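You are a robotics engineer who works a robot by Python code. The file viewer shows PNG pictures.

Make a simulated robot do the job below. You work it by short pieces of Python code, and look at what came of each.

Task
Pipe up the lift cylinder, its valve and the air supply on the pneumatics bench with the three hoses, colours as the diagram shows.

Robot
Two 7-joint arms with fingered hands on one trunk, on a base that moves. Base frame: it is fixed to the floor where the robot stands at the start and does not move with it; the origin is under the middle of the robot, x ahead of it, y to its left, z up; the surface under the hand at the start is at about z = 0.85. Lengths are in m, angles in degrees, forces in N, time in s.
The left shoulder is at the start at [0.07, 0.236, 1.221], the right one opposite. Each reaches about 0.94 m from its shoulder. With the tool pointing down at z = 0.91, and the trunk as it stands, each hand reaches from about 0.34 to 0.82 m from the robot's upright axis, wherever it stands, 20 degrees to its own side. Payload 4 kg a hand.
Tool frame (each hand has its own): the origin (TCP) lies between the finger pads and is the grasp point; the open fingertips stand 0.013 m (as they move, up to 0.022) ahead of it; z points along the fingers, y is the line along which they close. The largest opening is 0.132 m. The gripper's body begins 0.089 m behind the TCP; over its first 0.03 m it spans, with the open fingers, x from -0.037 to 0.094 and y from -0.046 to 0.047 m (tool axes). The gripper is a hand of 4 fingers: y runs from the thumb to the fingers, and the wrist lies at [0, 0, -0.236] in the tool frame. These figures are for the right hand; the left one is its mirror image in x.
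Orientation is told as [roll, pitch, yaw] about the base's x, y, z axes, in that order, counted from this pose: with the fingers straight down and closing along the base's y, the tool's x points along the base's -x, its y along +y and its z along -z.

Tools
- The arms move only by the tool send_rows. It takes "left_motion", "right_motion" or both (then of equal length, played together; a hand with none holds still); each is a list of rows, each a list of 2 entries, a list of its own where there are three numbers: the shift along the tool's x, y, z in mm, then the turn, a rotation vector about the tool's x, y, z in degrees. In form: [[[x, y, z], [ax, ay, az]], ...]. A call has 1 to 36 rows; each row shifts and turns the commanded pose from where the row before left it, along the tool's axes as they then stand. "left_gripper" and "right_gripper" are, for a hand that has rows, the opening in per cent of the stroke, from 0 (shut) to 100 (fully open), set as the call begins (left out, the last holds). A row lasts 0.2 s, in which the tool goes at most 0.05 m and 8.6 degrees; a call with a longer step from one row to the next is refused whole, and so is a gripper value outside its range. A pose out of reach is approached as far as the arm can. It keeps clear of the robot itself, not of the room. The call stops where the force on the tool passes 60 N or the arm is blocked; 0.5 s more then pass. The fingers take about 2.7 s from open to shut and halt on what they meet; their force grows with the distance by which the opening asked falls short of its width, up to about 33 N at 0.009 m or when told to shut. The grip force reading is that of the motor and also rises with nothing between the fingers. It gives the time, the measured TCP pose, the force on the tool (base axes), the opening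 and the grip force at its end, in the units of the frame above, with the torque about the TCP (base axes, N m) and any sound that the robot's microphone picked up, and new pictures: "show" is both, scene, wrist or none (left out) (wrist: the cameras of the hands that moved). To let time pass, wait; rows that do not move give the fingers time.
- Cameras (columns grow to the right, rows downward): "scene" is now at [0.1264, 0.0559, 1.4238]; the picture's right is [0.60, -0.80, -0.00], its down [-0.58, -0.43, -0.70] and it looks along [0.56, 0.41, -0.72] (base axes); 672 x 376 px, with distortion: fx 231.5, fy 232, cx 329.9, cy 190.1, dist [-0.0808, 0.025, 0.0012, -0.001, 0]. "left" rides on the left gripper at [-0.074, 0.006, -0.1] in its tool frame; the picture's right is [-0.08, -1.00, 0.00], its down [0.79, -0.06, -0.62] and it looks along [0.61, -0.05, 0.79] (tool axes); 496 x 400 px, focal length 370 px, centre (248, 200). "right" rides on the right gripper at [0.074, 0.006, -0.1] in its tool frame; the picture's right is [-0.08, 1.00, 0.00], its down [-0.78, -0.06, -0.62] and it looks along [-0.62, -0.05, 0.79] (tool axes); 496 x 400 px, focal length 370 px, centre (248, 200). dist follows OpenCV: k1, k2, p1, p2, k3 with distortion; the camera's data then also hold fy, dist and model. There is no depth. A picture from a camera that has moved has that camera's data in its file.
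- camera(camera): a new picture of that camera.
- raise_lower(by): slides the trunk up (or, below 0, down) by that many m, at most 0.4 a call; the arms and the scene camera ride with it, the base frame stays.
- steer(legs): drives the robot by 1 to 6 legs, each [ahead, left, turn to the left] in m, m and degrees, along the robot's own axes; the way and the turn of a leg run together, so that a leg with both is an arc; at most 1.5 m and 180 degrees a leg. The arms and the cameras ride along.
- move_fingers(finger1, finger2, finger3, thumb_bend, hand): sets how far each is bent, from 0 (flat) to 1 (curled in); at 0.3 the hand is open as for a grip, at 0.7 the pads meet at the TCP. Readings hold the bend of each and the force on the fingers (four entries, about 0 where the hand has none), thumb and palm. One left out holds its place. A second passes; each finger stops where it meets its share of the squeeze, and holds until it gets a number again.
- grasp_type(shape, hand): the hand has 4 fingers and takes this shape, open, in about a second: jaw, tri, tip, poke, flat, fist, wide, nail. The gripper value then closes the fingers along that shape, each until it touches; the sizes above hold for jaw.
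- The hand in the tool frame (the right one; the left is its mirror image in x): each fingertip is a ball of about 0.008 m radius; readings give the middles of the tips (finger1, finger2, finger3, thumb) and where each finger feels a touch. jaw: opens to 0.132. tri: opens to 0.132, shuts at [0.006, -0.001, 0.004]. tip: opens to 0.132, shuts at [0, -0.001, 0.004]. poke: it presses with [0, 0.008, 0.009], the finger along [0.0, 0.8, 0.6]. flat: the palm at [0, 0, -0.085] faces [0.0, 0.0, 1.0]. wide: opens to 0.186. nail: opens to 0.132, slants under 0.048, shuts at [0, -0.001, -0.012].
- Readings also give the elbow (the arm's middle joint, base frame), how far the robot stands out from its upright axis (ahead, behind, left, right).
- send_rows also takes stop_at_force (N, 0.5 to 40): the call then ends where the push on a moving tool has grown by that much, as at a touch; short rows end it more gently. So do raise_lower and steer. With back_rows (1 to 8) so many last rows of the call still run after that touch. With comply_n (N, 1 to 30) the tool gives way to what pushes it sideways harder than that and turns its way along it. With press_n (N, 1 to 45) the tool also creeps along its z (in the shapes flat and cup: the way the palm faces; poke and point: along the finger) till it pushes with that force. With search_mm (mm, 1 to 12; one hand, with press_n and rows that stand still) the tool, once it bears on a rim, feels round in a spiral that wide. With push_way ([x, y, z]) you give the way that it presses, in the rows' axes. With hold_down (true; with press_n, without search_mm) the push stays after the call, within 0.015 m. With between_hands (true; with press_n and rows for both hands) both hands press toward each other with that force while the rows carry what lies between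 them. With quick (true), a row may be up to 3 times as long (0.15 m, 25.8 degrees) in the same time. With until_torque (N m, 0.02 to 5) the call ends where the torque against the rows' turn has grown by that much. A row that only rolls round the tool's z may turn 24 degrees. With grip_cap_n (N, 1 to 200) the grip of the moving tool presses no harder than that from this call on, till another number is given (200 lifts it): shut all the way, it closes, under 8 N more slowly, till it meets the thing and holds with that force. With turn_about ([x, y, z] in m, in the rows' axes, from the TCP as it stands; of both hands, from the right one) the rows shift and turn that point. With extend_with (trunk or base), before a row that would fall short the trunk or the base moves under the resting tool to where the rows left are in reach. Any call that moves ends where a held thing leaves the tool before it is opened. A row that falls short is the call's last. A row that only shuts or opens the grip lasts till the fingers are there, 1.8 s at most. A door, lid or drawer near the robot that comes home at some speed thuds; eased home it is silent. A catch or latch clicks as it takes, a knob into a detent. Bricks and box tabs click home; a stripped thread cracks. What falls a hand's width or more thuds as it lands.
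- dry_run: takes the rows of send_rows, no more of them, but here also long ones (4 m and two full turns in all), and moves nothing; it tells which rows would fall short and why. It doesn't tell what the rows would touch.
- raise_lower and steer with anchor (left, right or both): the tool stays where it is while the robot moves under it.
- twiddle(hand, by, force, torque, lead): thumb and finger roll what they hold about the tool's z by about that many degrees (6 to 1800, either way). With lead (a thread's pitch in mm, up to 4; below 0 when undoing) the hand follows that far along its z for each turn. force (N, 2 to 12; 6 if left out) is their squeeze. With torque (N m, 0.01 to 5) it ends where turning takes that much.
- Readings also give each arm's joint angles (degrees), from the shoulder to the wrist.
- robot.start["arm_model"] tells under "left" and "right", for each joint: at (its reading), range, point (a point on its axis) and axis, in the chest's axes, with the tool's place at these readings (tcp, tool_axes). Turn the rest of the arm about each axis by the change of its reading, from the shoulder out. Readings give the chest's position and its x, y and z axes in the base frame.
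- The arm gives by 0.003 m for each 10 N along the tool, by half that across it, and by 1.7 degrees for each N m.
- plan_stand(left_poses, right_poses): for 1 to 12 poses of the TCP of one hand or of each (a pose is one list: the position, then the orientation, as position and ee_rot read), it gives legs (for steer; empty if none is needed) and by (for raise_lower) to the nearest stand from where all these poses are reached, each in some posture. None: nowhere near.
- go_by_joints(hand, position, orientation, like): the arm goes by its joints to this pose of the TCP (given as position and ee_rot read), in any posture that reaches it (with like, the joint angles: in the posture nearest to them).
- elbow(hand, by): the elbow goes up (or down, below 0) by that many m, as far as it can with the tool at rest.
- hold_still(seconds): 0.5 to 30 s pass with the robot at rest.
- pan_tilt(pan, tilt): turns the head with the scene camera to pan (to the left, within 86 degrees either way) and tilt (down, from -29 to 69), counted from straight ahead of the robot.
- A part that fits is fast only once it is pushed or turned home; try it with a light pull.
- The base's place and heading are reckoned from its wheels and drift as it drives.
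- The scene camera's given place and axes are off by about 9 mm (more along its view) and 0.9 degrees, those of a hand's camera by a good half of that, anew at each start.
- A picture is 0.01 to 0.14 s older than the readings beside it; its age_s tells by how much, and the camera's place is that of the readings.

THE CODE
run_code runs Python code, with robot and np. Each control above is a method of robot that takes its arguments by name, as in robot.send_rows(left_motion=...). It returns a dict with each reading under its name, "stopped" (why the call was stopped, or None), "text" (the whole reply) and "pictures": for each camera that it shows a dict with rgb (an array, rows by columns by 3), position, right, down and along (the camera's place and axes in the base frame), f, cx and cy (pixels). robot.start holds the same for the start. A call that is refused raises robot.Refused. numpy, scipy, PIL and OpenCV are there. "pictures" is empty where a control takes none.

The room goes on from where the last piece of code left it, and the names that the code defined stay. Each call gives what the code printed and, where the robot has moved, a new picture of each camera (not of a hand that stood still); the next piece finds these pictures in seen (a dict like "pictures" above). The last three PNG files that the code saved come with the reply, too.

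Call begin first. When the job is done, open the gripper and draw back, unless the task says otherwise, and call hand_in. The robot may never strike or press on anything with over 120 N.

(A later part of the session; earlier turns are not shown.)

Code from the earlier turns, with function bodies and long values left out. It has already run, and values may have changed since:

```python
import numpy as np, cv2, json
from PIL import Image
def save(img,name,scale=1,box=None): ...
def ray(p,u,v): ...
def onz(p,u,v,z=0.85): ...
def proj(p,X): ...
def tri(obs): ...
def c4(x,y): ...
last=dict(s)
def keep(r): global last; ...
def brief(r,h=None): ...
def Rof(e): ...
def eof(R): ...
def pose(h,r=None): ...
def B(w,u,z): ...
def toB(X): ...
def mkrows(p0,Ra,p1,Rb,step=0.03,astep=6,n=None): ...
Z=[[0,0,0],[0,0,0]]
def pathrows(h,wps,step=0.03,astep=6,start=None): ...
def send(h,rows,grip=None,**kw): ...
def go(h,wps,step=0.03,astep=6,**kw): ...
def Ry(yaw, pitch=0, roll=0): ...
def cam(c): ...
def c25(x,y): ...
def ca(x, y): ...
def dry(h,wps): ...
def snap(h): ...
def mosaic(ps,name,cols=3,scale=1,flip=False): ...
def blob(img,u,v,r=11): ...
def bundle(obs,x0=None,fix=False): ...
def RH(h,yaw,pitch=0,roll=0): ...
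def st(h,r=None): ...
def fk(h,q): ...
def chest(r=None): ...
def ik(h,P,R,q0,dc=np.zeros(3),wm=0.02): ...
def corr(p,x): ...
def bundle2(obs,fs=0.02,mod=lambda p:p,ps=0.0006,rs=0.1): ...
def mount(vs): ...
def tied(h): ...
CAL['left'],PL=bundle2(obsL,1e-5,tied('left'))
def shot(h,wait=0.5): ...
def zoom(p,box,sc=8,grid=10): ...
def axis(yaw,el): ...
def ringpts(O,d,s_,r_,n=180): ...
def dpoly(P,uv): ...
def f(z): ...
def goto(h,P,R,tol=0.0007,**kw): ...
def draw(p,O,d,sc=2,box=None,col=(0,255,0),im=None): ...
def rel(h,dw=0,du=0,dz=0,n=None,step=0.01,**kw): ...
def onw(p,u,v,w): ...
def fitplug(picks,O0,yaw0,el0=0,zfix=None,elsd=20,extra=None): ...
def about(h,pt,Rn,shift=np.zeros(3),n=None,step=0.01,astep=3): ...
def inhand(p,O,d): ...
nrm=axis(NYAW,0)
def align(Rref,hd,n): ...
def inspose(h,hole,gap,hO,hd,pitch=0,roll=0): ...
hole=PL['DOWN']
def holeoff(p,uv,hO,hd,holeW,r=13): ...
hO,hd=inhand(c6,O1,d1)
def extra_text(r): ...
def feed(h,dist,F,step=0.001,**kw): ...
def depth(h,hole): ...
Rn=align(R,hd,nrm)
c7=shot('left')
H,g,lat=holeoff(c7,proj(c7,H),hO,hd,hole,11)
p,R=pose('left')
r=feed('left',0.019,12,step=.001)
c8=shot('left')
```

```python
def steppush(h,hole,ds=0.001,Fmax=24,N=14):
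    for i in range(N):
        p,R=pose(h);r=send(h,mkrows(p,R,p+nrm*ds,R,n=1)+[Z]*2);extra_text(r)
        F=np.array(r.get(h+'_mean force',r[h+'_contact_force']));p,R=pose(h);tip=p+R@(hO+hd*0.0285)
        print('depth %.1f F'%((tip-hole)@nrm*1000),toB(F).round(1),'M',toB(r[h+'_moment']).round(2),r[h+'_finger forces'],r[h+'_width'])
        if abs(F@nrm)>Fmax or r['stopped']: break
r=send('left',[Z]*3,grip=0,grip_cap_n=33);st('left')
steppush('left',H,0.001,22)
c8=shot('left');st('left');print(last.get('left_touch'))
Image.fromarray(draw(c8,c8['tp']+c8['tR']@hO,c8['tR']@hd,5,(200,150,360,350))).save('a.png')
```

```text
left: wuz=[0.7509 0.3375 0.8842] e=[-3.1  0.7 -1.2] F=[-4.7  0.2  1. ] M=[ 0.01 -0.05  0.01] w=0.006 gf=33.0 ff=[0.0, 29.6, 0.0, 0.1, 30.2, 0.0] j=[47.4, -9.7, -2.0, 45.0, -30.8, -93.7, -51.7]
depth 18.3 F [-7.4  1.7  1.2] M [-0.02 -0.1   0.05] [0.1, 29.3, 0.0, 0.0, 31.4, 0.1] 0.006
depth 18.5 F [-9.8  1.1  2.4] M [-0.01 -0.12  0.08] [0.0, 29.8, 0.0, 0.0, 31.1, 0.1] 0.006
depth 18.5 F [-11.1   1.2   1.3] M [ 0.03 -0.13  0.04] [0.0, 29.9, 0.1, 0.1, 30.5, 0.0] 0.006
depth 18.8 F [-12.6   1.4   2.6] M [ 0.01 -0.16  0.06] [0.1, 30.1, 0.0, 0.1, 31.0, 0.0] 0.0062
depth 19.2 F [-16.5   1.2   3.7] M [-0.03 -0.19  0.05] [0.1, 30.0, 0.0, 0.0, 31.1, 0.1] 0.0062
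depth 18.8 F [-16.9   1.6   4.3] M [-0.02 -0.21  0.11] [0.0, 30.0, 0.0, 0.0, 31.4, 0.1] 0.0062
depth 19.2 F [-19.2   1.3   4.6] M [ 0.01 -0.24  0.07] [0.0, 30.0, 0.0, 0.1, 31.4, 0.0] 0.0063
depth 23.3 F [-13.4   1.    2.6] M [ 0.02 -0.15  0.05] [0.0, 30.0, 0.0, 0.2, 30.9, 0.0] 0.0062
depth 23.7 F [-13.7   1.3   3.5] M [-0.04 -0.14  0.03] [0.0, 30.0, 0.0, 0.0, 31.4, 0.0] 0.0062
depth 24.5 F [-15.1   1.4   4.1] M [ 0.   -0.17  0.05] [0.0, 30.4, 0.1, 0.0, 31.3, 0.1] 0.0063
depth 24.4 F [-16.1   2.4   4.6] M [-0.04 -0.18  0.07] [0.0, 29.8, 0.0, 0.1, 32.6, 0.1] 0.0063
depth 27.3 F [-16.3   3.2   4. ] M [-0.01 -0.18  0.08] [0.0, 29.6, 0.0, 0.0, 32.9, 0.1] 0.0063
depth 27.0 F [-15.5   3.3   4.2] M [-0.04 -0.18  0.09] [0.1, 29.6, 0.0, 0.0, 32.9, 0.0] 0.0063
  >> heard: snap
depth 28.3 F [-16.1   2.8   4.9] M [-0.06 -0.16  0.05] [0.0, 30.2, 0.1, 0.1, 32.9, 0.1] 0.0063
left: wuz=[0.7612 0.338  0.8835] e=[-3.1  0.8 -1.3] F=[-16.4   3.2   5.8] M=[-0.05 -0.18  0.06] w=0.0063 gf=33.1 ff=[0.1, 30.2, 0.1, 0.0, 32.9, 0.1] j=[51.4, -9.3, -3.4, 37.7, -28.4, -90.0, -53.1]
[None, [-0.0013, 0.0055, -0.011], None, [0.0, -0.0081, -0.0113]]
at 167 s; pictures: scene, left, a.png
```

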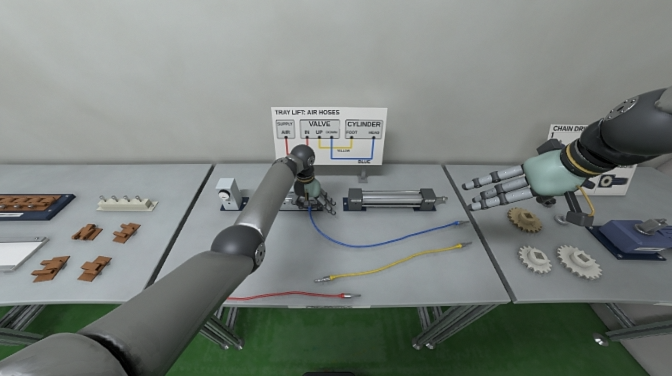

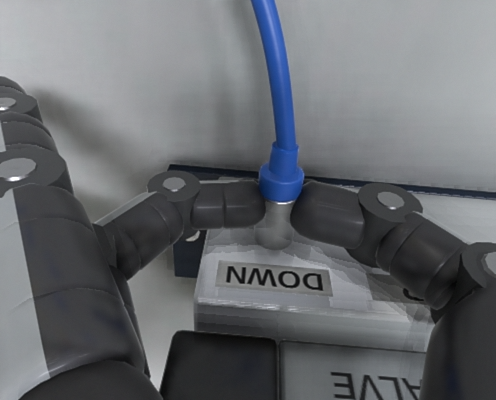

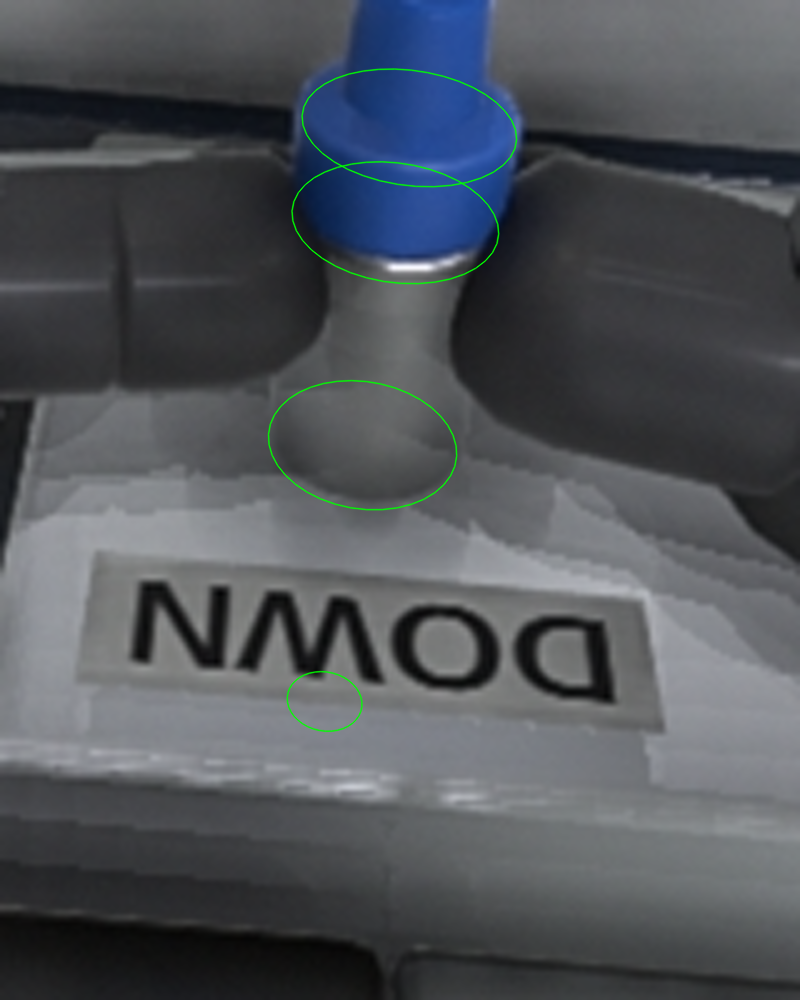

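```python
steppush('left',H,0.001,21,N=4)
print('pull')
def pulltest(h,hole,Fp=6,N=16):
    for i in range(N):
        p,R=pose(h);r=send(h,mkrows(p,R,p-nrm*0.001,R,n=1)+[Z]*2);extra_text(r)
        F=np.array(r.get(h+'_mean force',r[h+'_contact_force']));p,R=pose(h);tip=p+R@(hO+hd*0.0285)
        print('depth %.1f F'%((tip-hole)@nrm*1000),toB(F).round(1))
        if F@nrm>Fp or r['stopped'] or (tip-hole)@nrm<0.023: break
pulltest('left',H)
c9=shot('left');st('left')
Image.fromarray(draw(c9,c9['tp']+c9['tR']@hO,c9['tR']@hd,5,(200,150,360,350))).save('a.png')
```

```text
depth 29.7 F [-16.5   2.3   4.7] M [-0.   -0.23  0.09] [0.0, 30.0, 0.0, 0.1, 32.7, 0.1] 0.0063
depth 29.9 F [-19.5   1.9   4.5] M [-0.01 -0.23  0.04] [0.0, 30.2, 0.0, 0.0, 32.2, 0.1] 0.0063
depth 30.0 F [-21.2   1.5   5.2] M [-0.01 -0.23  0.09] [0.0, 30.5, 0.1, 0.0, 31.9, 0.1] 0.0063
pull
depth 30.1 F [-21.    1.3   5. ]
depth 29.9 F [-19.4   2.7   5.6]
depth 29.8 F [-15.9   2.3   3.7]
depth 29.7 F [-12.9   2.9   3.6]
depth 29.5 F [-9.4  1.5  2.4]
depth 29.4 F [-7.4  2.   1.7]
depth 30.6 F [-2.4  0.6  0.9]
depth 30.6 F [-0.3  1.   0.6]
depth 30.3 F [3.1 0.4 0.1]
depth 30.3 F [ 6.4  0.1 -0.6]
left: wuz=[0.763  0.3391 0.8846] e=[-3.3  0.8 -1.2] F=[ 7.9 -0.  -0.4] M=[-0.03  0.07  0.02] w=0.0058 gf=33.2 ff=[0.0, 29.9, 0.0, 0.1, 29.6, 0.0] j=[49.9, -9.4, -2.4, 41.1, -29.7, -91.8, -52.4]
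at 177 s; pictures: scene, a.png
```

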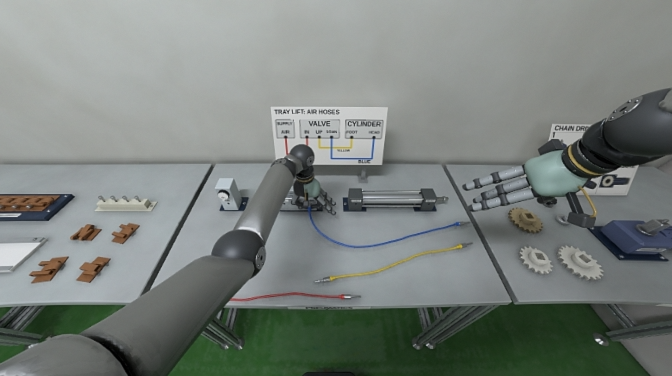

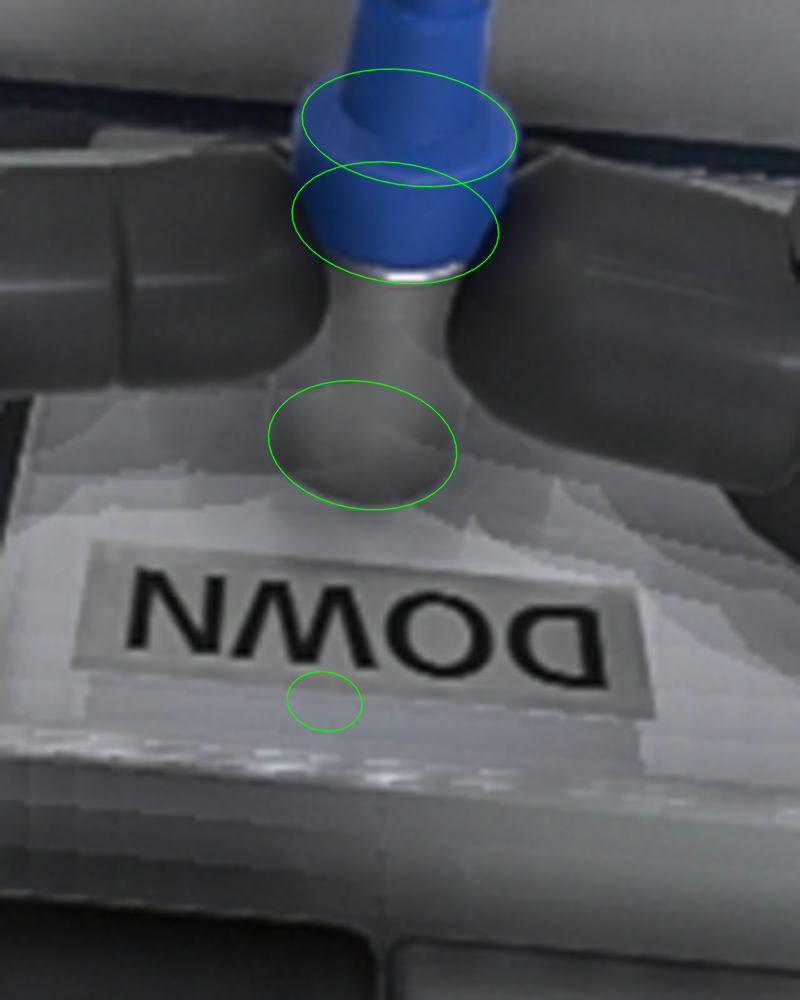

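```python
def ontool(p,u,v,x):
    o,d_=ray(p,u,v);o=p['tR'].T@(o-p['tp']);d_=p['tR'].T@d_;return o+d_*(x-o[0])/d_[0]
print('finger DIP',ontool(c9,173,184,-.009),'thumb DIP',ontool(c9,391,200,-.011),'thumb PIP',ontool(c9,492,262,-.011),'f1 DIP',ontool(c9,5,104,-.032),'f1 PIP',ontool(c9,20,170,-.032))
p,R=pose('left');r=send('left',mkrows(p,R,p+nrm*.0022,R,n=2)+[Z]*2);st('left')
r=send('left',[Z]*7,grip=20);st('left');print(r['left_fingertips'])
r=rel('left',dw=-0.006,dz=0.02,step=.005,stop_at_force=4);st('left')
r=rel('left',dw=-0.04,dz=0.06,step=.02);st('left')
r=go('left',[(B(.72,.30,.96),RH('left',20,-25))]);c1=shot('left');st('left')
save(c1['rgb'][::-1,::-1],'a.png',2.5)
```

```text
finger DIP [-0.009   0.0315 -0.0163] thumb DIP [-0.011  -0.0333 -0.0201] thumb PIP [-0.011  -0.0516 -0.0433] f1 DIP [-0.032   0.072  -0.0185] f1 PIP [-0.032   0.0549 -0.0466]
left: wuz=[0.7634 0.3391 0.8842] e=[-3.1  0.8 -1.2] F=[-1.4  0.7  2.1] M=[-0.01 -0.02  0.  ] w=0.0058 gf=32.8 ff=[0.0, 30.1, 0.0, 0.0, 30.3, 0.0] j=[50.6, -9.3, -2.8, 39.6, -29.3, -91.0, -52.7]
left: wuz=[0.7612 0.3385 0.8837] e=[-3.1  0.8 -1.3] F=[-0.6 -0.3  1.5] M=[ 0.02 -0.   -0.02] w=0.0277 gf=0.0 ff=[0.0, 0.1, 0.0, 0.0, 0.0, 0.1] j=[50.4, -9.3, -2.8, 39.8, -29.3, -91.1, -52.6]
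[[-0.0226, 0.1014, -0.0105], [-0.0001, 0.022, -0.0111], [0.0232, 0.0975, -0.0081], [0.0006, -0.0231, -0.0119]]
left: wuz=[0.7544 0.3379 0.9044] e=[-3.1  0.8 -1.2] F=[-0.4 -0.5 -0.2] M=[ 0.01  0.02 -0.01] w=0.0277 gf=0.1 ff=[0.0, 0.1, 0.0, 0.0, 0.1, 0.0] j=[48.4, -10.3, -0.3, 46.4, -31.7, -96.4, -51.4]
left: wuz=[0.7144 0.3392 0.9661] e=[-3.1  0.8 -1.3] F=[-0.3  1.   0.2] M=[ 0.    0.02 -0.01] w=0.0277 gf=0.1 ff=[0.0, 0.1, 0.1, 0.0, 0.0, 0.0] j=[41.2, -16.7, 6.7, 68.1, -36.1, -113.7, -51.2]
left: wuz=[0.7206 0.2998 0.9588] e=[ -0.3 -25.1  19.9] F=[-0.3 -0.1 -0.6] M=[ 0.    0.05 -0.03] w=0.0277 gf=0.1 ff=[0.1, 0.0, 0.0, 0.0, 0.0, 0.1] j=[34.2, -2.5, -29.7, 83.5, -27.7, -98.5, -14.4]
at 185 s; pictures: scene, left, a.png
```

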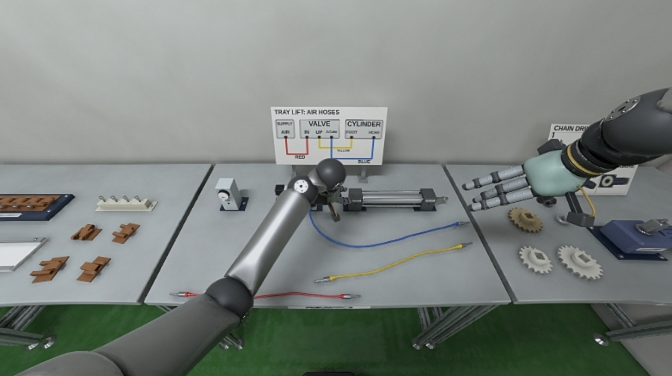

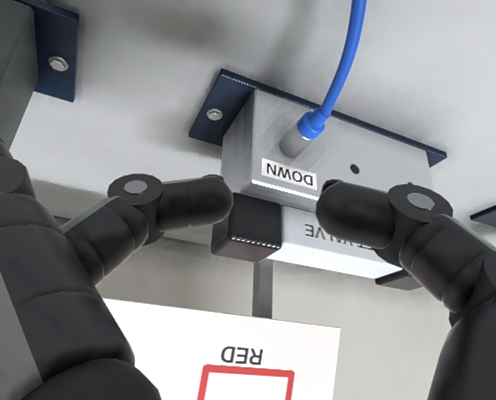

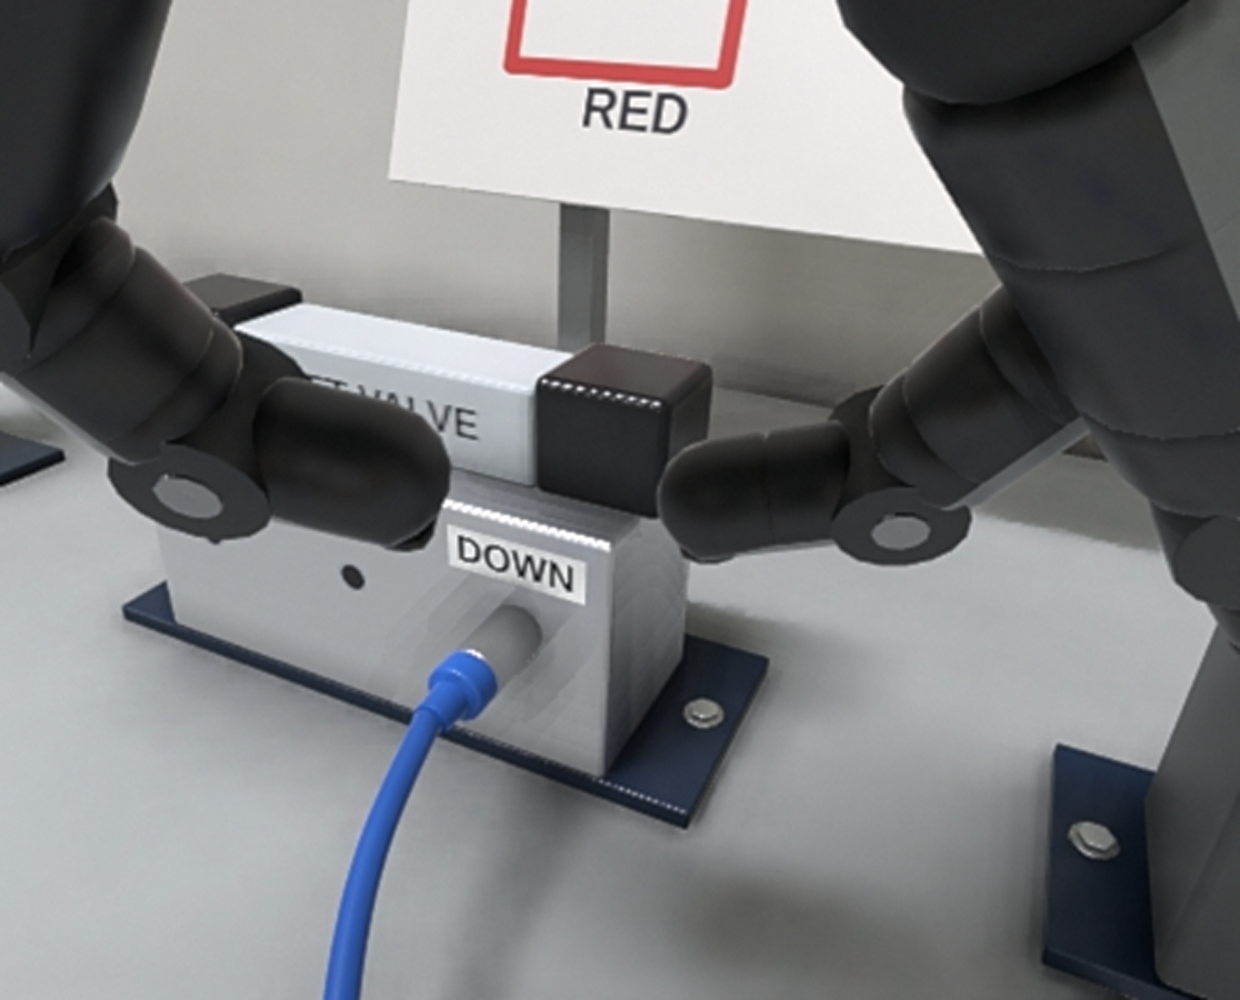

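```python
S=seen['scene']
for uv in [(315,230),(330,243),(355,248),(390,243),(331,277),(314,281),(346,296),(182,293)]: print(uv,toB(onz(S,*uv,.857)))
wps=[(B(.62,.28,.97),RH('left',50,-10)),(B(.507,.265,.94),RH('left',103,0)),(B(.507,.265,.90),RH('left',103,0))]
dry('left',wps)
```

```text
(315, 230) [0.6955 0.3207 0.857 ]
(330, 243) [0.6415 0.2672 0.857 ]
(355, 248) [0.6212 0.1831 0.857 ]
(390, 243) [0.6389 0.0609 0.857 ]
(331, 277) [0.5206 0.2649 0.857 ]
(314, 281) [0.5082 0.3166 0.857 ]
(346, 296) [0.4624 0.2217 0.857 ]
(182, 293) [0.4671 0.711  0.857 ]
left hand would fall short: row 2, 3, 4, 5, 6 (row 2: joint 6 at its end (1 is at the shoulder); short by 0.019 m and 6.0 degrees; another posture of the arm reaches the last pose; with extend_with the robot looks for a place from which the rows are in reach)
left fingertips at the last pose, as now bent (base frame): [[0.532, 0.396, 0.909], [0.453, 0.382, 0.911], [0.511, 0.437, 0.908], [0.413, 0.362, 0.913]]
at 185 s; pictures: scene
```

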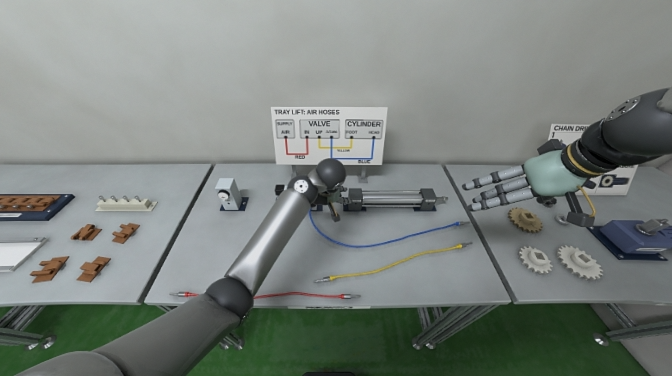

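```python
r=keep(robot.raise_lower(by=0.11));st('left');print(r['trunk travel left (down, up)'])
wps=[(B(.66,.28,1.0),RH('left',30,-5)),(B(.507,.265,.94),RH('left',103,0)),(B(.507,.265,.90),RH('left',103,0))]
rr=dry('left',wps)
if 'every row' in rr['text']:
    r=go('left',wps,grip=18);st('left');a=shot('left')
    Image.fromarray(zoom(a,(220,50,340,230),6)).save('a.png')
```

```text
left: wuz=[0.7219 0.3    1.0673] e=[ -0.3 -24.8  19.9] F=[-0.1 -0.8 -0.8] M=[ 0.01 -0.    0.01] w=0.0277 gf=0.1 ff=[0.0, 0.0, 0.0, 0.1, 0.0, 0.0] j=[34.3, -2.6, -29.6, 83.2, -28.3, -98.4, -13.9]
[-0.93, 0.01]
every row is in reach
left fingertips at the last pose, as now bent (base frame): [[0.532, 0.397, 0.911], [0.452, 0.383, 0.912], [0.51, 0.437, 0.91], [0.412, 0.363, 0.913]]
left: wuz=[0.5075 0.2646 0.8998] e=[  0.    0.  103.1] F=[ 0.3 -0.5  0.8] M=[-0.    0.03  0.01] w=0.0227 gf=0.1 ff=[0.0, 0.0, 0.0, 0.0, 0.0, 0.0] j=[7.9, -2.8, -37.9, 91.2, 16.1, -99.4, 35.4]
at 192 s; pictures: scene, right, left, a.png
```

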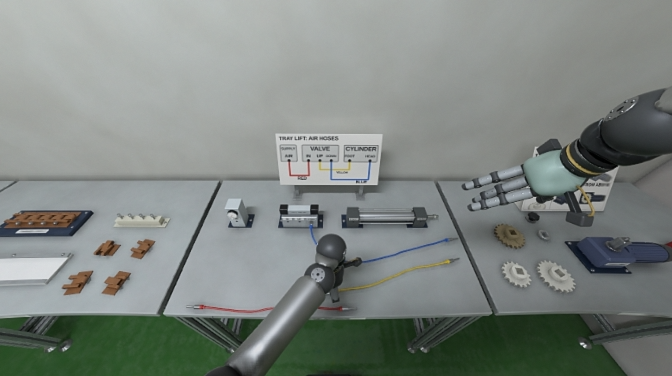

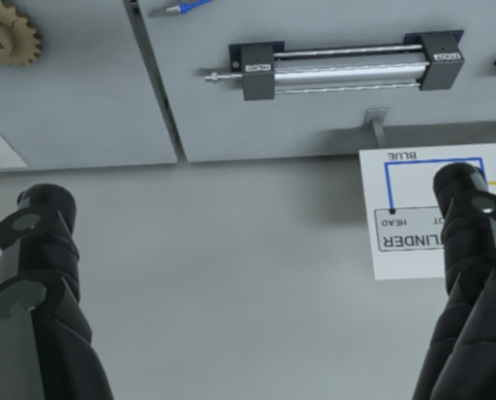

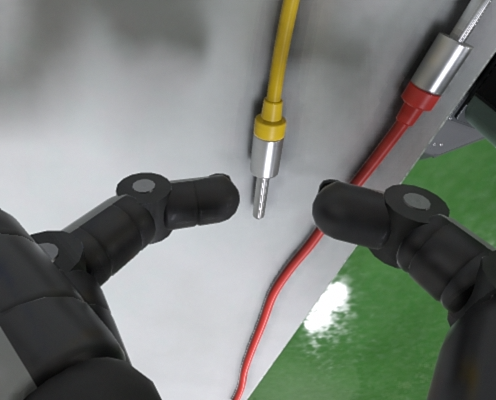

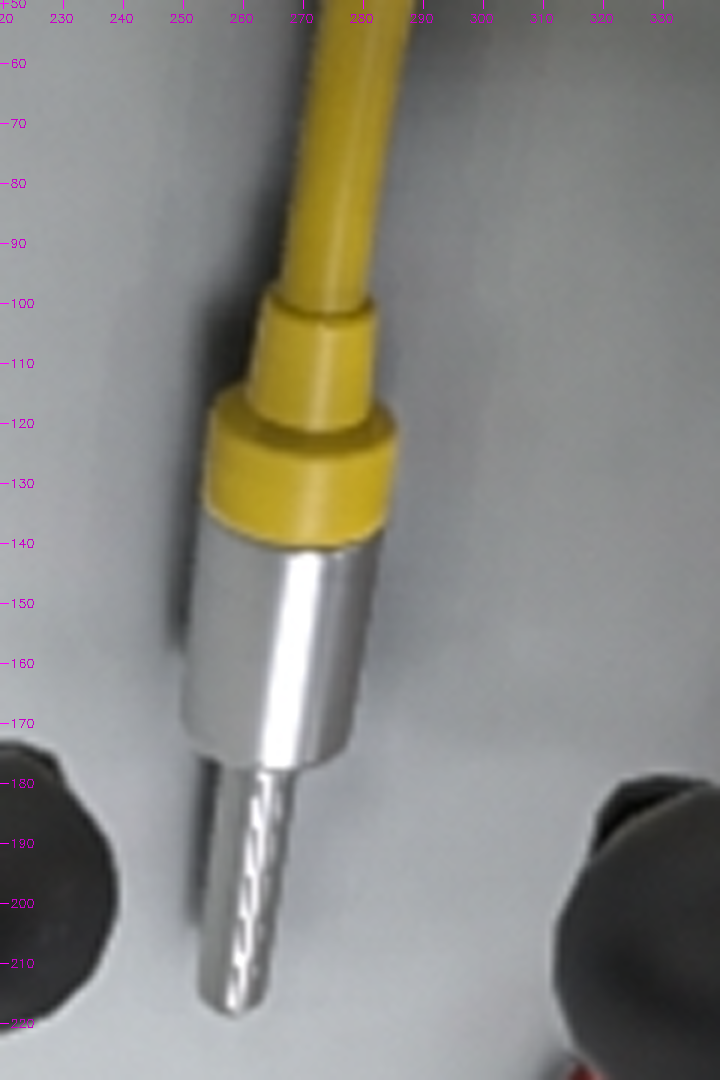

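```python
pk=dict(tp=[(252.7,213),(264,214.5),(258.3,219.2)],bf=[(249.7,168),(278.3,171),(263,177.7)],cf=[(253.3,132),(284.3,135),(269,141)],cr=[(254.3,119),(286,121.5),(270,125.5),(260,113.7),(282,116.5)])
O,d,yw,el=fitplug([(a,pk)],onz(a,264,169,.858),103,0,zfix=.8578,elsd=1)
print('red hose',toB(onz(a,400,125,.854)),toB(onz(a,360,178,.854)))
def setdown(h,O,yw,s_=0.017,roll=None,pitch=0):
    d=axis(yw,0);roll=(-3.5 if h=='left' else 3.5) if roll is None else roll
    R=RH(h,yw,pitch,roll);P=O-s_*d-R@np.array([0,-0.0012,-0.011])
    go(h,[(P+[0,0,.012],R)],step=.015);keep(robot.hold_still(seconds=.5));st(h)
    p,Rn=pose(h)
    send(h,mkrows(p,Rn,P+[0,0,-.004],R,n=12),stop_at_force=2.0)
    r=send(h,[Z]*5,press_n=3);st(h);print(r.get(h+'_touch'))
    return shot(h,0)
c2=setdown('left',O,yw,0.019)
Image.fromarray(draw(c2,O,d,3,(140,60,496,320))).save('a.png')
```

```text
plug [0.5012 0.2858 0.8579] yaw 103.1 el 0.0 rms 0.50 sd [0.3 0.4 0.7 0.2 0.5]
red hose [0.4498 0.2465 0.854 ] [0.4531 0.2779 0.854 ]
left: wuz=[0.5071 0.267  0.8628] e=[ -3.4   0.  103.2] F=[ 0.3  0.5 -0.4] M=[ 0.02 -0.    0.03] w=0.0227 gf=0.0 ff=[0.0, 0.2, 0.0, 0.1, 0.0, 0.0] j=[6.5, -1.6, -39.9, 87.0, 16.5, -90.8, 36.7]
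STOP stopped in row 10 (left hand): the force on the tool changed by as much as was asked; the commanded pose now lies on the row's line, as far along as the tool got
left: wuz=[0.505  0.2682 0.8479] e=[ -3.2   0.  103.1] F=[-0.6 -1.   1.9] M=[-0.04  0.05  0.01] w=0.0234 gf=0.0 ff=[0.0, 0.0, 0.0, 0.0, 2.4, 0.0] j=[6.1, -2.0, -39.0, 85.0, 16.2, -88.8, 36.2]
[None, None, None, [0.0001, -0.0216, -0.003]]
at 197 s; pictures: scene, left, a.png
```

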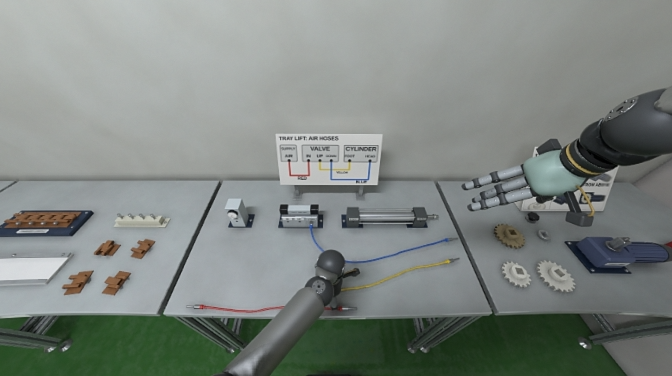

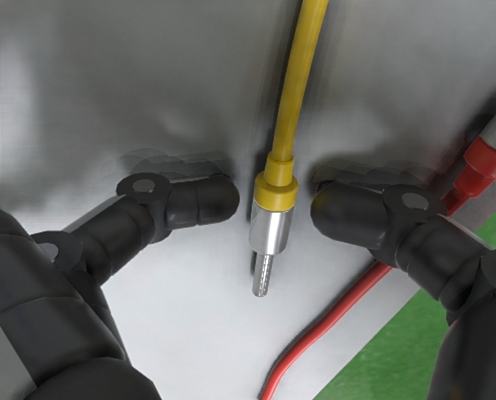

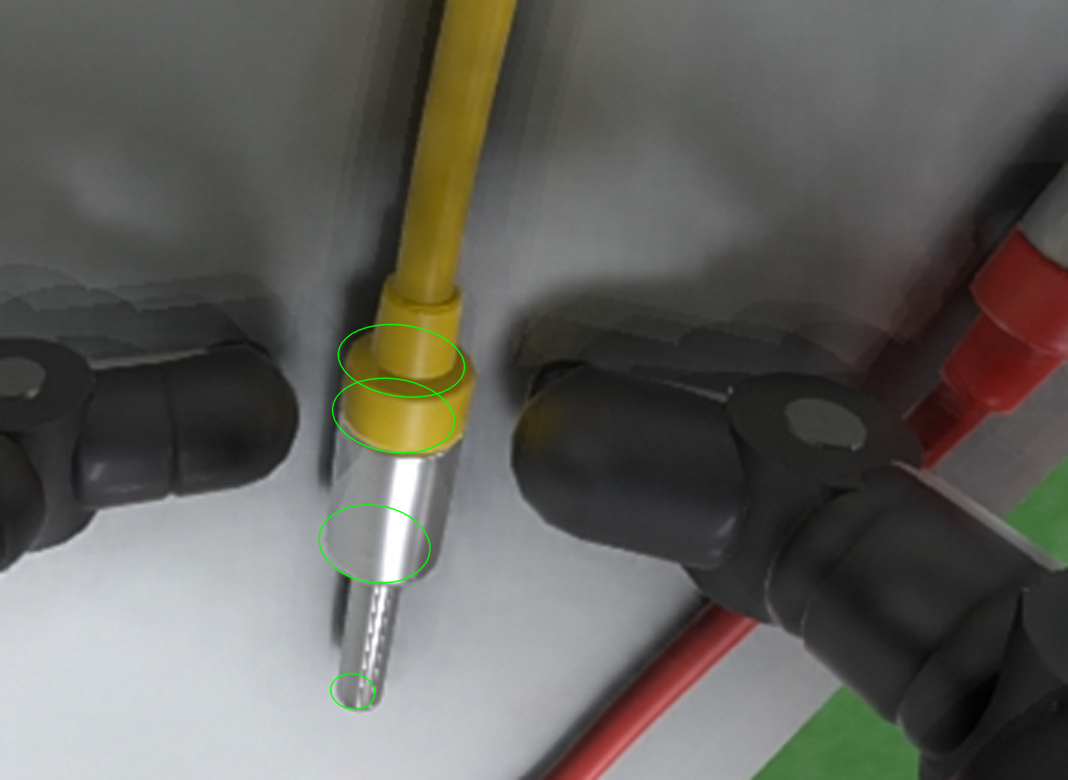

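```python
PV=np.array([0,0,-.009])
def closeup(h,yw,pitch=0,lift=0.02):
    sg=-1 if h=='left' else 1
    send(h,about(h,PV,RH(h,yw,pitch,sg*0.8),n=3)+[Z]*2,press_n=3);st(h)
    r=send(h,[Z]*9,grip=0,press_n=3,grip_cap_n=5);st(h)
    r=send(h,about(h,PV,RH(h,yw,pitch,sg*4),n=4)+[Z]*3,press_n=3);st(h)
    r=send(h,[Z]*6,press_n=4,grip=0,grip_cap_n=12);st(h);print(r[h+'_fingertips'],r.get(h+'_touch'))
    r=rel(h,dz=lift,step=0.004);r=send(h,[Z]*5,grip=0,grip_cap_n=25);st(h);print(r[h+'_fingertips'],r.get(h+'_touch'))
    return shot(h)
c5=closeup('left',yw)
Image.fromarray(zoom(c5,(210,130,350,320),6)).save('a.png')
```

```text
left: wuz=[0.5051 0.2691 0.8471] e=[ -0.9  -0.1 103.1] F=[-0.5 -0.7  2.4] M=[0.03 0.03 0.04] w=0.023 gf=0.0 ff=[0.0, 0.4, 0.0, 0.0, 2.1, 0.0] j=[6.3, -3.7, -36.4, 83.6, 15.2, -90.2, 34.8]
left: wuz=[0.5075 0.2689 0.8473] e=[ -1.8   0.  103. ] F=[2.8 1.  4.6] M=[ 0.1  -0.44 -0.02] w=0.0093 gf=4.9 ff=[2.4, 3.9, 2.2, 0.0, 4.0, 0.0] j=[6.3, -3.2, -37.2, 84.0, 15.5, -89.6, 35.2]
left: wuz=[0.507  0.2688 0.8471] e=[ -3.9   0.  103.1] F=[ 1.7 -0.1  4.2] M=[-0.02 -0.29  0.03] w=0.0094 gf=5.2 ff=[2.5, 4.4, 0.7, 0.0, 6.0, 0.0] j=[6.1, -1.7, -39.5, 85.1, 16.4, -88.2, 36.5]
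left: wuz=[0.5078 0.2699 0.8474] e=[ -4.3   0.1 103.1] F=[1.8 0.2 3.9] M=[ 0.11 -0.35 -0.03] w=0.0072 gf=12.1 ff=[2.1, 10.2, 2.6, 0.0, 10.6, 0.0] j=[6.1, -1.4, -40.0, 85.4, 16.6, -88.1, 36.8]
[[-0.023, 0.089, -0.0026], [0.0, 0.01, -0.0107], [0.0227, 0.0887, -0.0008], [0.0, -0.0157, -0.0133]] [[-0.0231, 0.089, 0.0044], [0.0, 0.005, -0.0096], [0.0229, 0.0889, 0.0051], [-0.0005, -0.0085, -0.0121]]
left: wuz=[0.5073 0.2675 0.8663] e=[ -3.3   0.2 103.1] F=[ 0.   0.5 -0.6] M=[-0.01 -0.03 -0.01] w=0.0065 gf=25.6 ff=[0.0, 21.4, 0.1, 0.0, 21.7, 0.0] j=[6.5, -1.4, -39.8, 87.9, 16.6, -91.7, 36.6]
[[-0.0235, 0.0784, 0.0031], [0.0, 0.01, -0.0107], [0.0235, 0.0891, -0.0009], [-0.0007, -0.0134, -0.0134]] [None, [0.0, 0.0056, -0.0115], None, [-0.0012, -0.0082, -0.0122]]
at 207 s; pictures: scene, left, a.png
```

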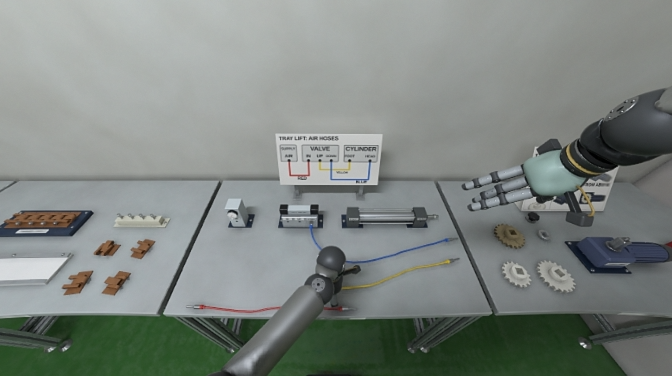

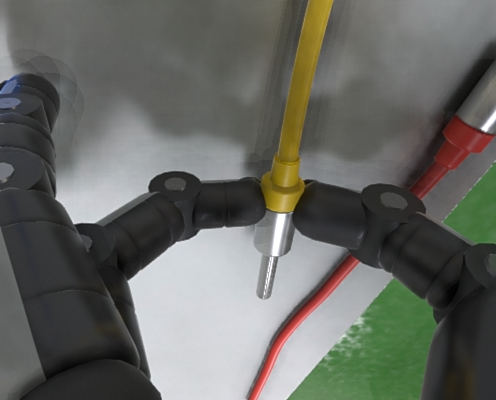

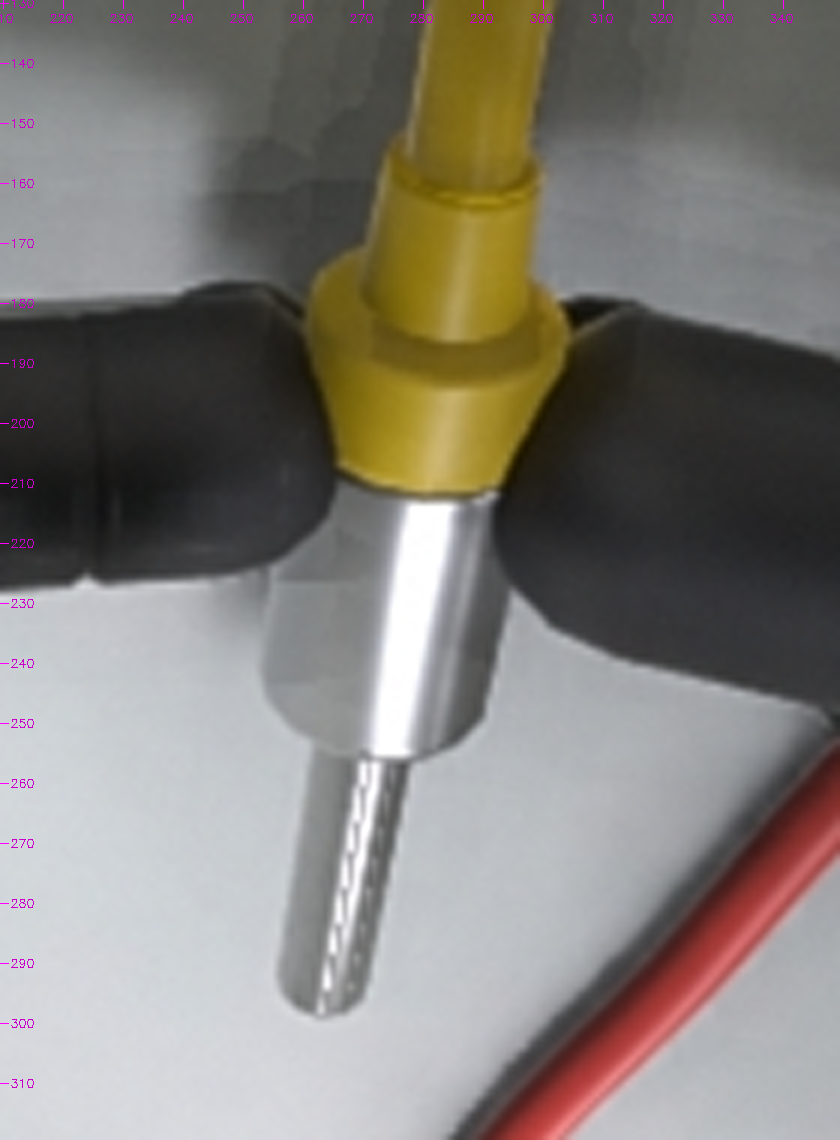

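```python
pk=dict(tp=[(255.7,291),(270.7,293.5),(263,299)],bf=[(253,241),(290.5,245),(272,256),(259,251.5),(284,254)],cf=[(281,212),(267,208),(291,211)],cr=[(260.7,182),(304.3,185),(283,193.5),(265,173.5),(300,177)])
O1,d1,yw1,el=fitplug([(c5,pk)],O+[0,0,.02],103,0,elsd=.4)
hO,hd=inhand(c5,O1,d1);print(hO,hd)
hole=PL['UP']+[0,0,.0007]
P,R=inspose('left',hole,0.035,hO,hd,0,-18)
wps=[(B(.512,.275,.915),RH('left',100,0,-3.4)),(B(.56,.34,.925),RH('left',60,0,-8)),(B(.62,.385,.92),RH('left',20,0,-14))]
rr=dry('left',wps)
if 'every row' in rr['text']:
    r=go('left',wps,step=.012,astep=4);st('left')
    r=keep(robot.raise_lower(by=-0.10,anchor='left'));print(r['stopped']);st('left')
    wps=[(P+B(-.02,0,.012),R),(P,R)]
    rr=dry('left',wps+[(P+nrm*.065,R)])
    if 'every row' in rr['text']:
        r=go('left',wps,step=.01,astep=4);st('left')
c6=shot('left');st('left')
Image.fromarray(zoom(c6,(200,130,360,370),5)).save('a.png')
```

```text
plug [0.501  0.2842 0.8775] yaw 102.8 el 0.2 rms 0.40 sd [0.2 0.4 0.5 0.2 0.3]
[ 0.0176 -0.0017 -0.0114] [ 1.      0.0064 -0.0071]
left hand would fall short: row 6 (row 6: the arm would meet the robot's body; short by 0.025 m and 14.0 degrees; another posture of the arm reaches the last pose; with extend_with the robot looks for a place from which the rows are in reach)
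left fingertips at the last pose, as now bent (base frame): [[0.538, 0.441, 0.935], [0.519, 0.512, 0.934], [0.581, 0.458, 0.943], [0.506, 0.531, 0.93]]
left: wuz=[0.5073 0.2675 0.8663] e=[ -3.3   0.2 103.1] F=[-0.3 -0.3 -0.4] M=[-0.01 -0.01  0.  ] w=0.0065 gf=25.7 ff=[0.1, 21.4, 0.0, 0.0, 21.7, 0.0] j=[6.5, -1.4, -39.8, 87.9, 16.6, -91.7, 36.6]
at 207 s; pictures: scene, a.png
```

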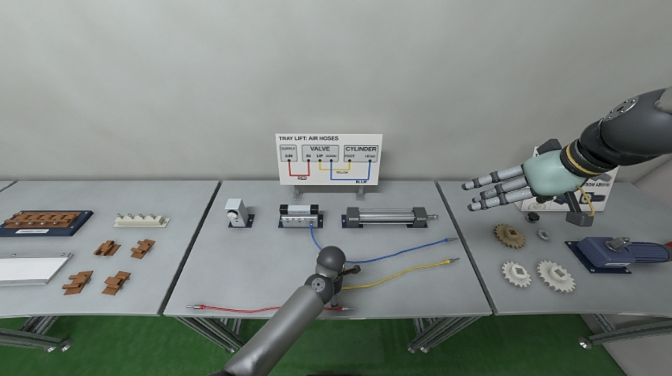

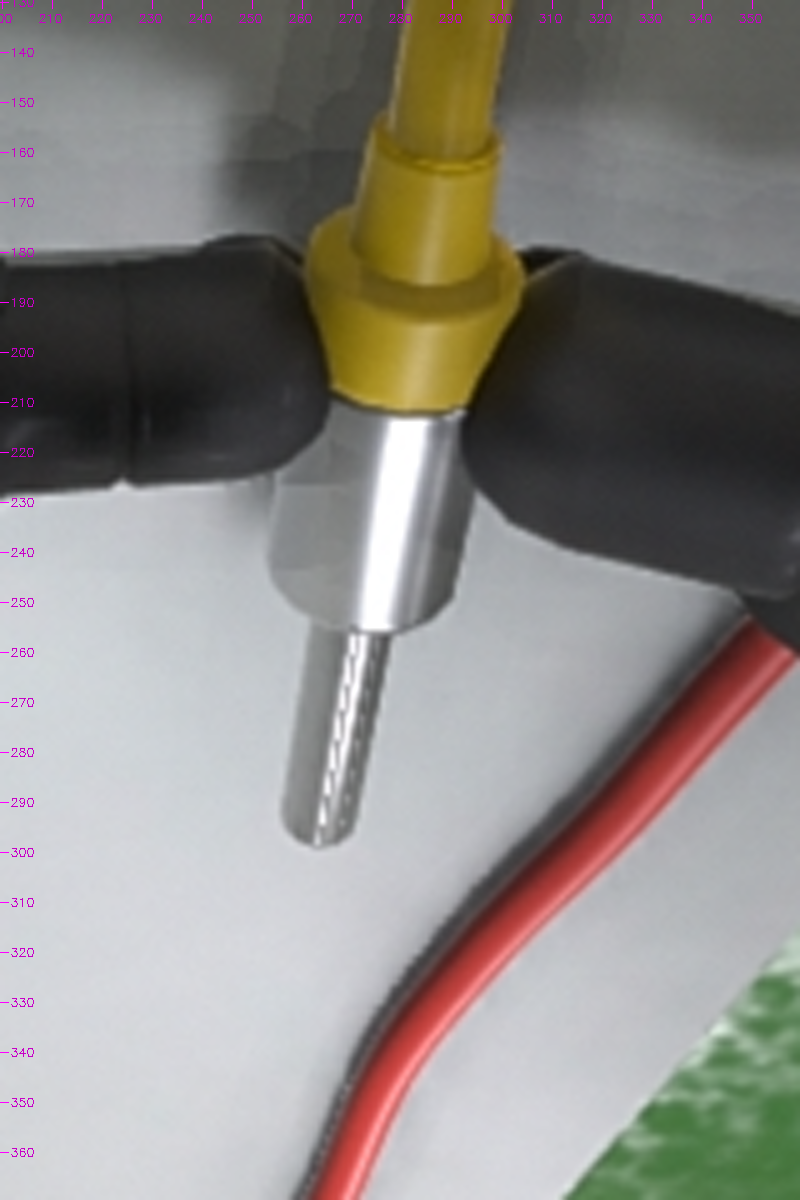

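```python
print(toB(last['left_elbow']),toB(last['chest position']))
for dz in [0,-.06,-.12]:
    for n,(P_,R_) in dict(mid=(B(.62,.385,.92),RH('left',20,0,-14)),pre=(P,R),ins=(P+nrm*.05,R),fin=(P+nrm*.05,RH('left',0,-20,-25))).items():
        q,e,m,el=ik('left',P_,R_,np.array([45,10,-50,60,-10,-80,-20.]),B(0,0,dz))
        print(dz,n,q.round(0),round(e,3),round(m),el.round(2))
r=rel('left',dz=.04,dw=.004,du=.005);st('left')
r=keep(robot.elbow(hand='left',by=0.04));st('left');print(toB(last['left_elbow']))
wps=[(B(.56,.34,.925),RH('left',60,0,-8)),(B(.62,.385,.92),RH('left',20,0,-14))]
rr=dry('left',wps)
```

```text
[0.2007 0.4792 1.1083] [0.072  0.2702 1.4505]
0 mid [ 12. -13.   2.  87.   7. -94. -77.] 0.0 10 [0.24 0.43 1.13]
0 pre [ 39.  -0.   6.  39. -56. -73. -40.] 0.0 23 [0.38 0.51 1.2 ]
0 ins [ 49.  -4.  13.  24. -20. -72. -76.] 0.0 19 [0.42 0.48 1.25]
0 fin [ 35.  11. -17.  47. -52. -38. -34.] 0.0 32 [0.36 0.56 1.19]
-0.06 mid [  16.   -7.  -10.   93.   35. -104.  -92.] 0.0 11 [0.26 0.46 1.07]
-0.06 pre [ 36.  -9.  23.  55. -56. -93. -47.] 0.0 14 [0.37 0.46 1.13]
-0.06 ins [ 50.  -1.   9.  30. -51. -77. -45.] 0.0 22 [0.43 0.5  1.19]
-0.06 fin [ 35.  11. -12.  58. -63. -46. -25.] 0.0 21 [0.36 0.56 1.13]
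-0.12 mid [  18.   -4.  -12.   99.   31. -113.  -85.] 0.0 2 [0.28 0.47 1.01]
-0.12 pre [  32.  -12.    5.   72.   21. -105. -108.] 0.0 10 [0.35 0.43 1.06]
-0.12 ins [ 50.  -5.  21.  39. -62. -92. -37.] 0.0 18 [0.43 0.48 1.13]
-0.12 fin [ 33.  -9.  24.  67. -67. -79. -45.] 0.0 14 [0.35 0.46 1.06]
left: wuz=[0.5118 0.274  0.9073] e=[ -3.3   0.2 103.1] F=[-0.6  0.1  0.5] M=[-0.02 -0.03 -0.04] w=0.0064 gf=25.2 ff=[0.1, 21.2, 0.0, 0.0, 21.6, 0.0] j=[7.8, 0.0, -40.3, 94.1, 16.9, -98.2, 36.8]
left: wuz=[0.5114 0.2738 0.9069] e=[ -3.3   0.2 103. ] F=[ 0.3 -0.3 -0.9] M=[ 0.03 -0.02 -0.01] w=0.0064 gf=25.1 ff=[0.0, 21.3, 0.0, 0.1, 21.6, 0.0] j=[17.7, 0.8, -56.8, 86.3, 71.6, -102.7, -2.0]
[0.2617 0.4864 1.1256]
left hand would fall short: row 4 (row 4: the arm would meet the robot's body; short by 0.023 m and 13.0 degrees; another posture of the arm reaches the last pose; with extend_with the robot looks for a place from which the rows are in reach)
left fingertips at the last pose, as now bent (base frame): [[0.538, 0.44, 0.934], [0.519, 0.511, 0.933], [0.582, 0.457, 0.942], [0.506, 0.531, 0.929]]
at 210 s; pictures: scene, left
```

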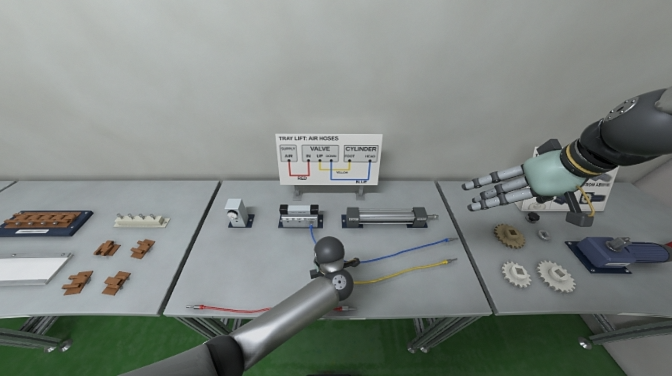

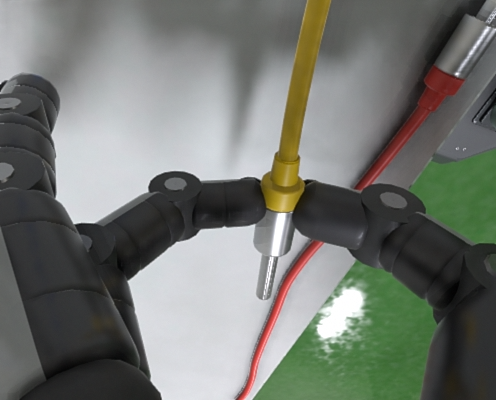

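```python
def dry(h,wps,n=2,show=True):
    p,R=pose(h);rows=[]
    for q,Q in wps:
        rows+=mkrows(p,R,np.array(q),Q,n=n);p,R=np.array(q),Q
    r=robot.dry_run(**{h+'_motion':rows});t=r['text'].split('\n')[0]
    if show: print(t[:330])
    return 'every row' in r['text']
dry('left',[(B(.57,.33,.925),RH('left',60,0,-3)),(B(.65,.38,.92),RH('left',10,0,-3)),(P+B(-.02,0,.012),R),(P,R),(P+nrm*.05,R)],4)
dry('left',[(B(.57,.33,.925),RH('left',60,-15,-3)),(B(.65,.38,.92),RH('left',10,-15,-8)),(P+B(-.02,0,.012),R),(P,R),(P+nrm*.05,R)],4)
dry('left',[(B(.57,.33,.925),RH('left',60,0,5)),(B(.66,.38,.92),RH('left',0,-10,0)),(P,R),(P+nrm*.05,R)],4)
```

```text
every row is in reach
every row is in reach
every row is in reach
at 210 s; pictures: scene
```

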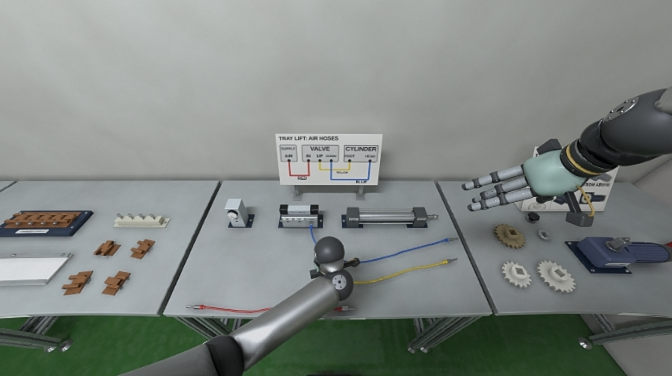

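```python
r=go('left',[(B(.57,.33,.925),RH('left',60,0,-3)),(B(.65,.38,.92),RH('left',10,0,-3))],step=.012,astep=4);st('left')
r=keep(robot.raise_lower(by=-0.06,anchor='left'));print(r['stopped']);st('left')
wps=[(P+B(-.02,0,.012),R),(P,R)]
if dry('left',wps+[(P+nrm*.065,R)],4):
    r=go('left',wps,step=.01,astep=4);st('left')
c6=shot('left');st('left')
Image.fromarray(zoom(c6,(200,130,360,370),5)).save('a.png')
```

```text
left: wuz=[0.6473 0.3798 0.9197] e=[-2.7 -0.1 10.3] F=[-0.3 -1.3  0.4] M=[-0.01  0.    0.02] w=0.0062 gf=25.1 ff=[0.0, 21.8, 0.0, 0.1, 22.1, 0.0] j=[21.1, -5.9, -13.9, 75.9, 17.7, -96.7, -81.9]
None
left: wuz=[0.6479 0.3798 0.92  ] e=[-2.7 -0.2 10.4] F=[ 0.9 -0.5 -0.6] M=[-0.01 -0.02 -0.05] w=0.0059 gf=11.3 ff=[0.1, 11.3, 0.0, 0.0, 11.4, 0.1] j=[22.9, -4.0, -16.6, 83.5, 19.3, -105.9, -81.0]
every row is in reach
left: wuz=[0.6963 0.3845 0.8857] e=[-17.9   0.5  -0.2] F=[-0.6 -0.1  0. ] M=[-0.01  0.01  0.03] w=0.0058 gf=11.3 ff=[0.1, 10.4, 0.0, 0.1, 10.7, 0.1] j=[30.9, -13.4, 8.0, 65.8, 21.5, -96.6, -111.3]
left: wuz=[0.6953 0.3834 0.8844] e=[-17.9   0.4  -0.2] F=[-1.   0.3  0.3] M=[-0.01  0.02 -0.01] w=0.0058 gf=11.4 ff=[0.0, 10.3, 0.0, 0.1, 10.1, 0.1] j=[30.9, -13.4, 8.1, 65.7, 21.4, -96.4, -111.3]
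at 221 s; pictures: scene, right, left, a.png
```

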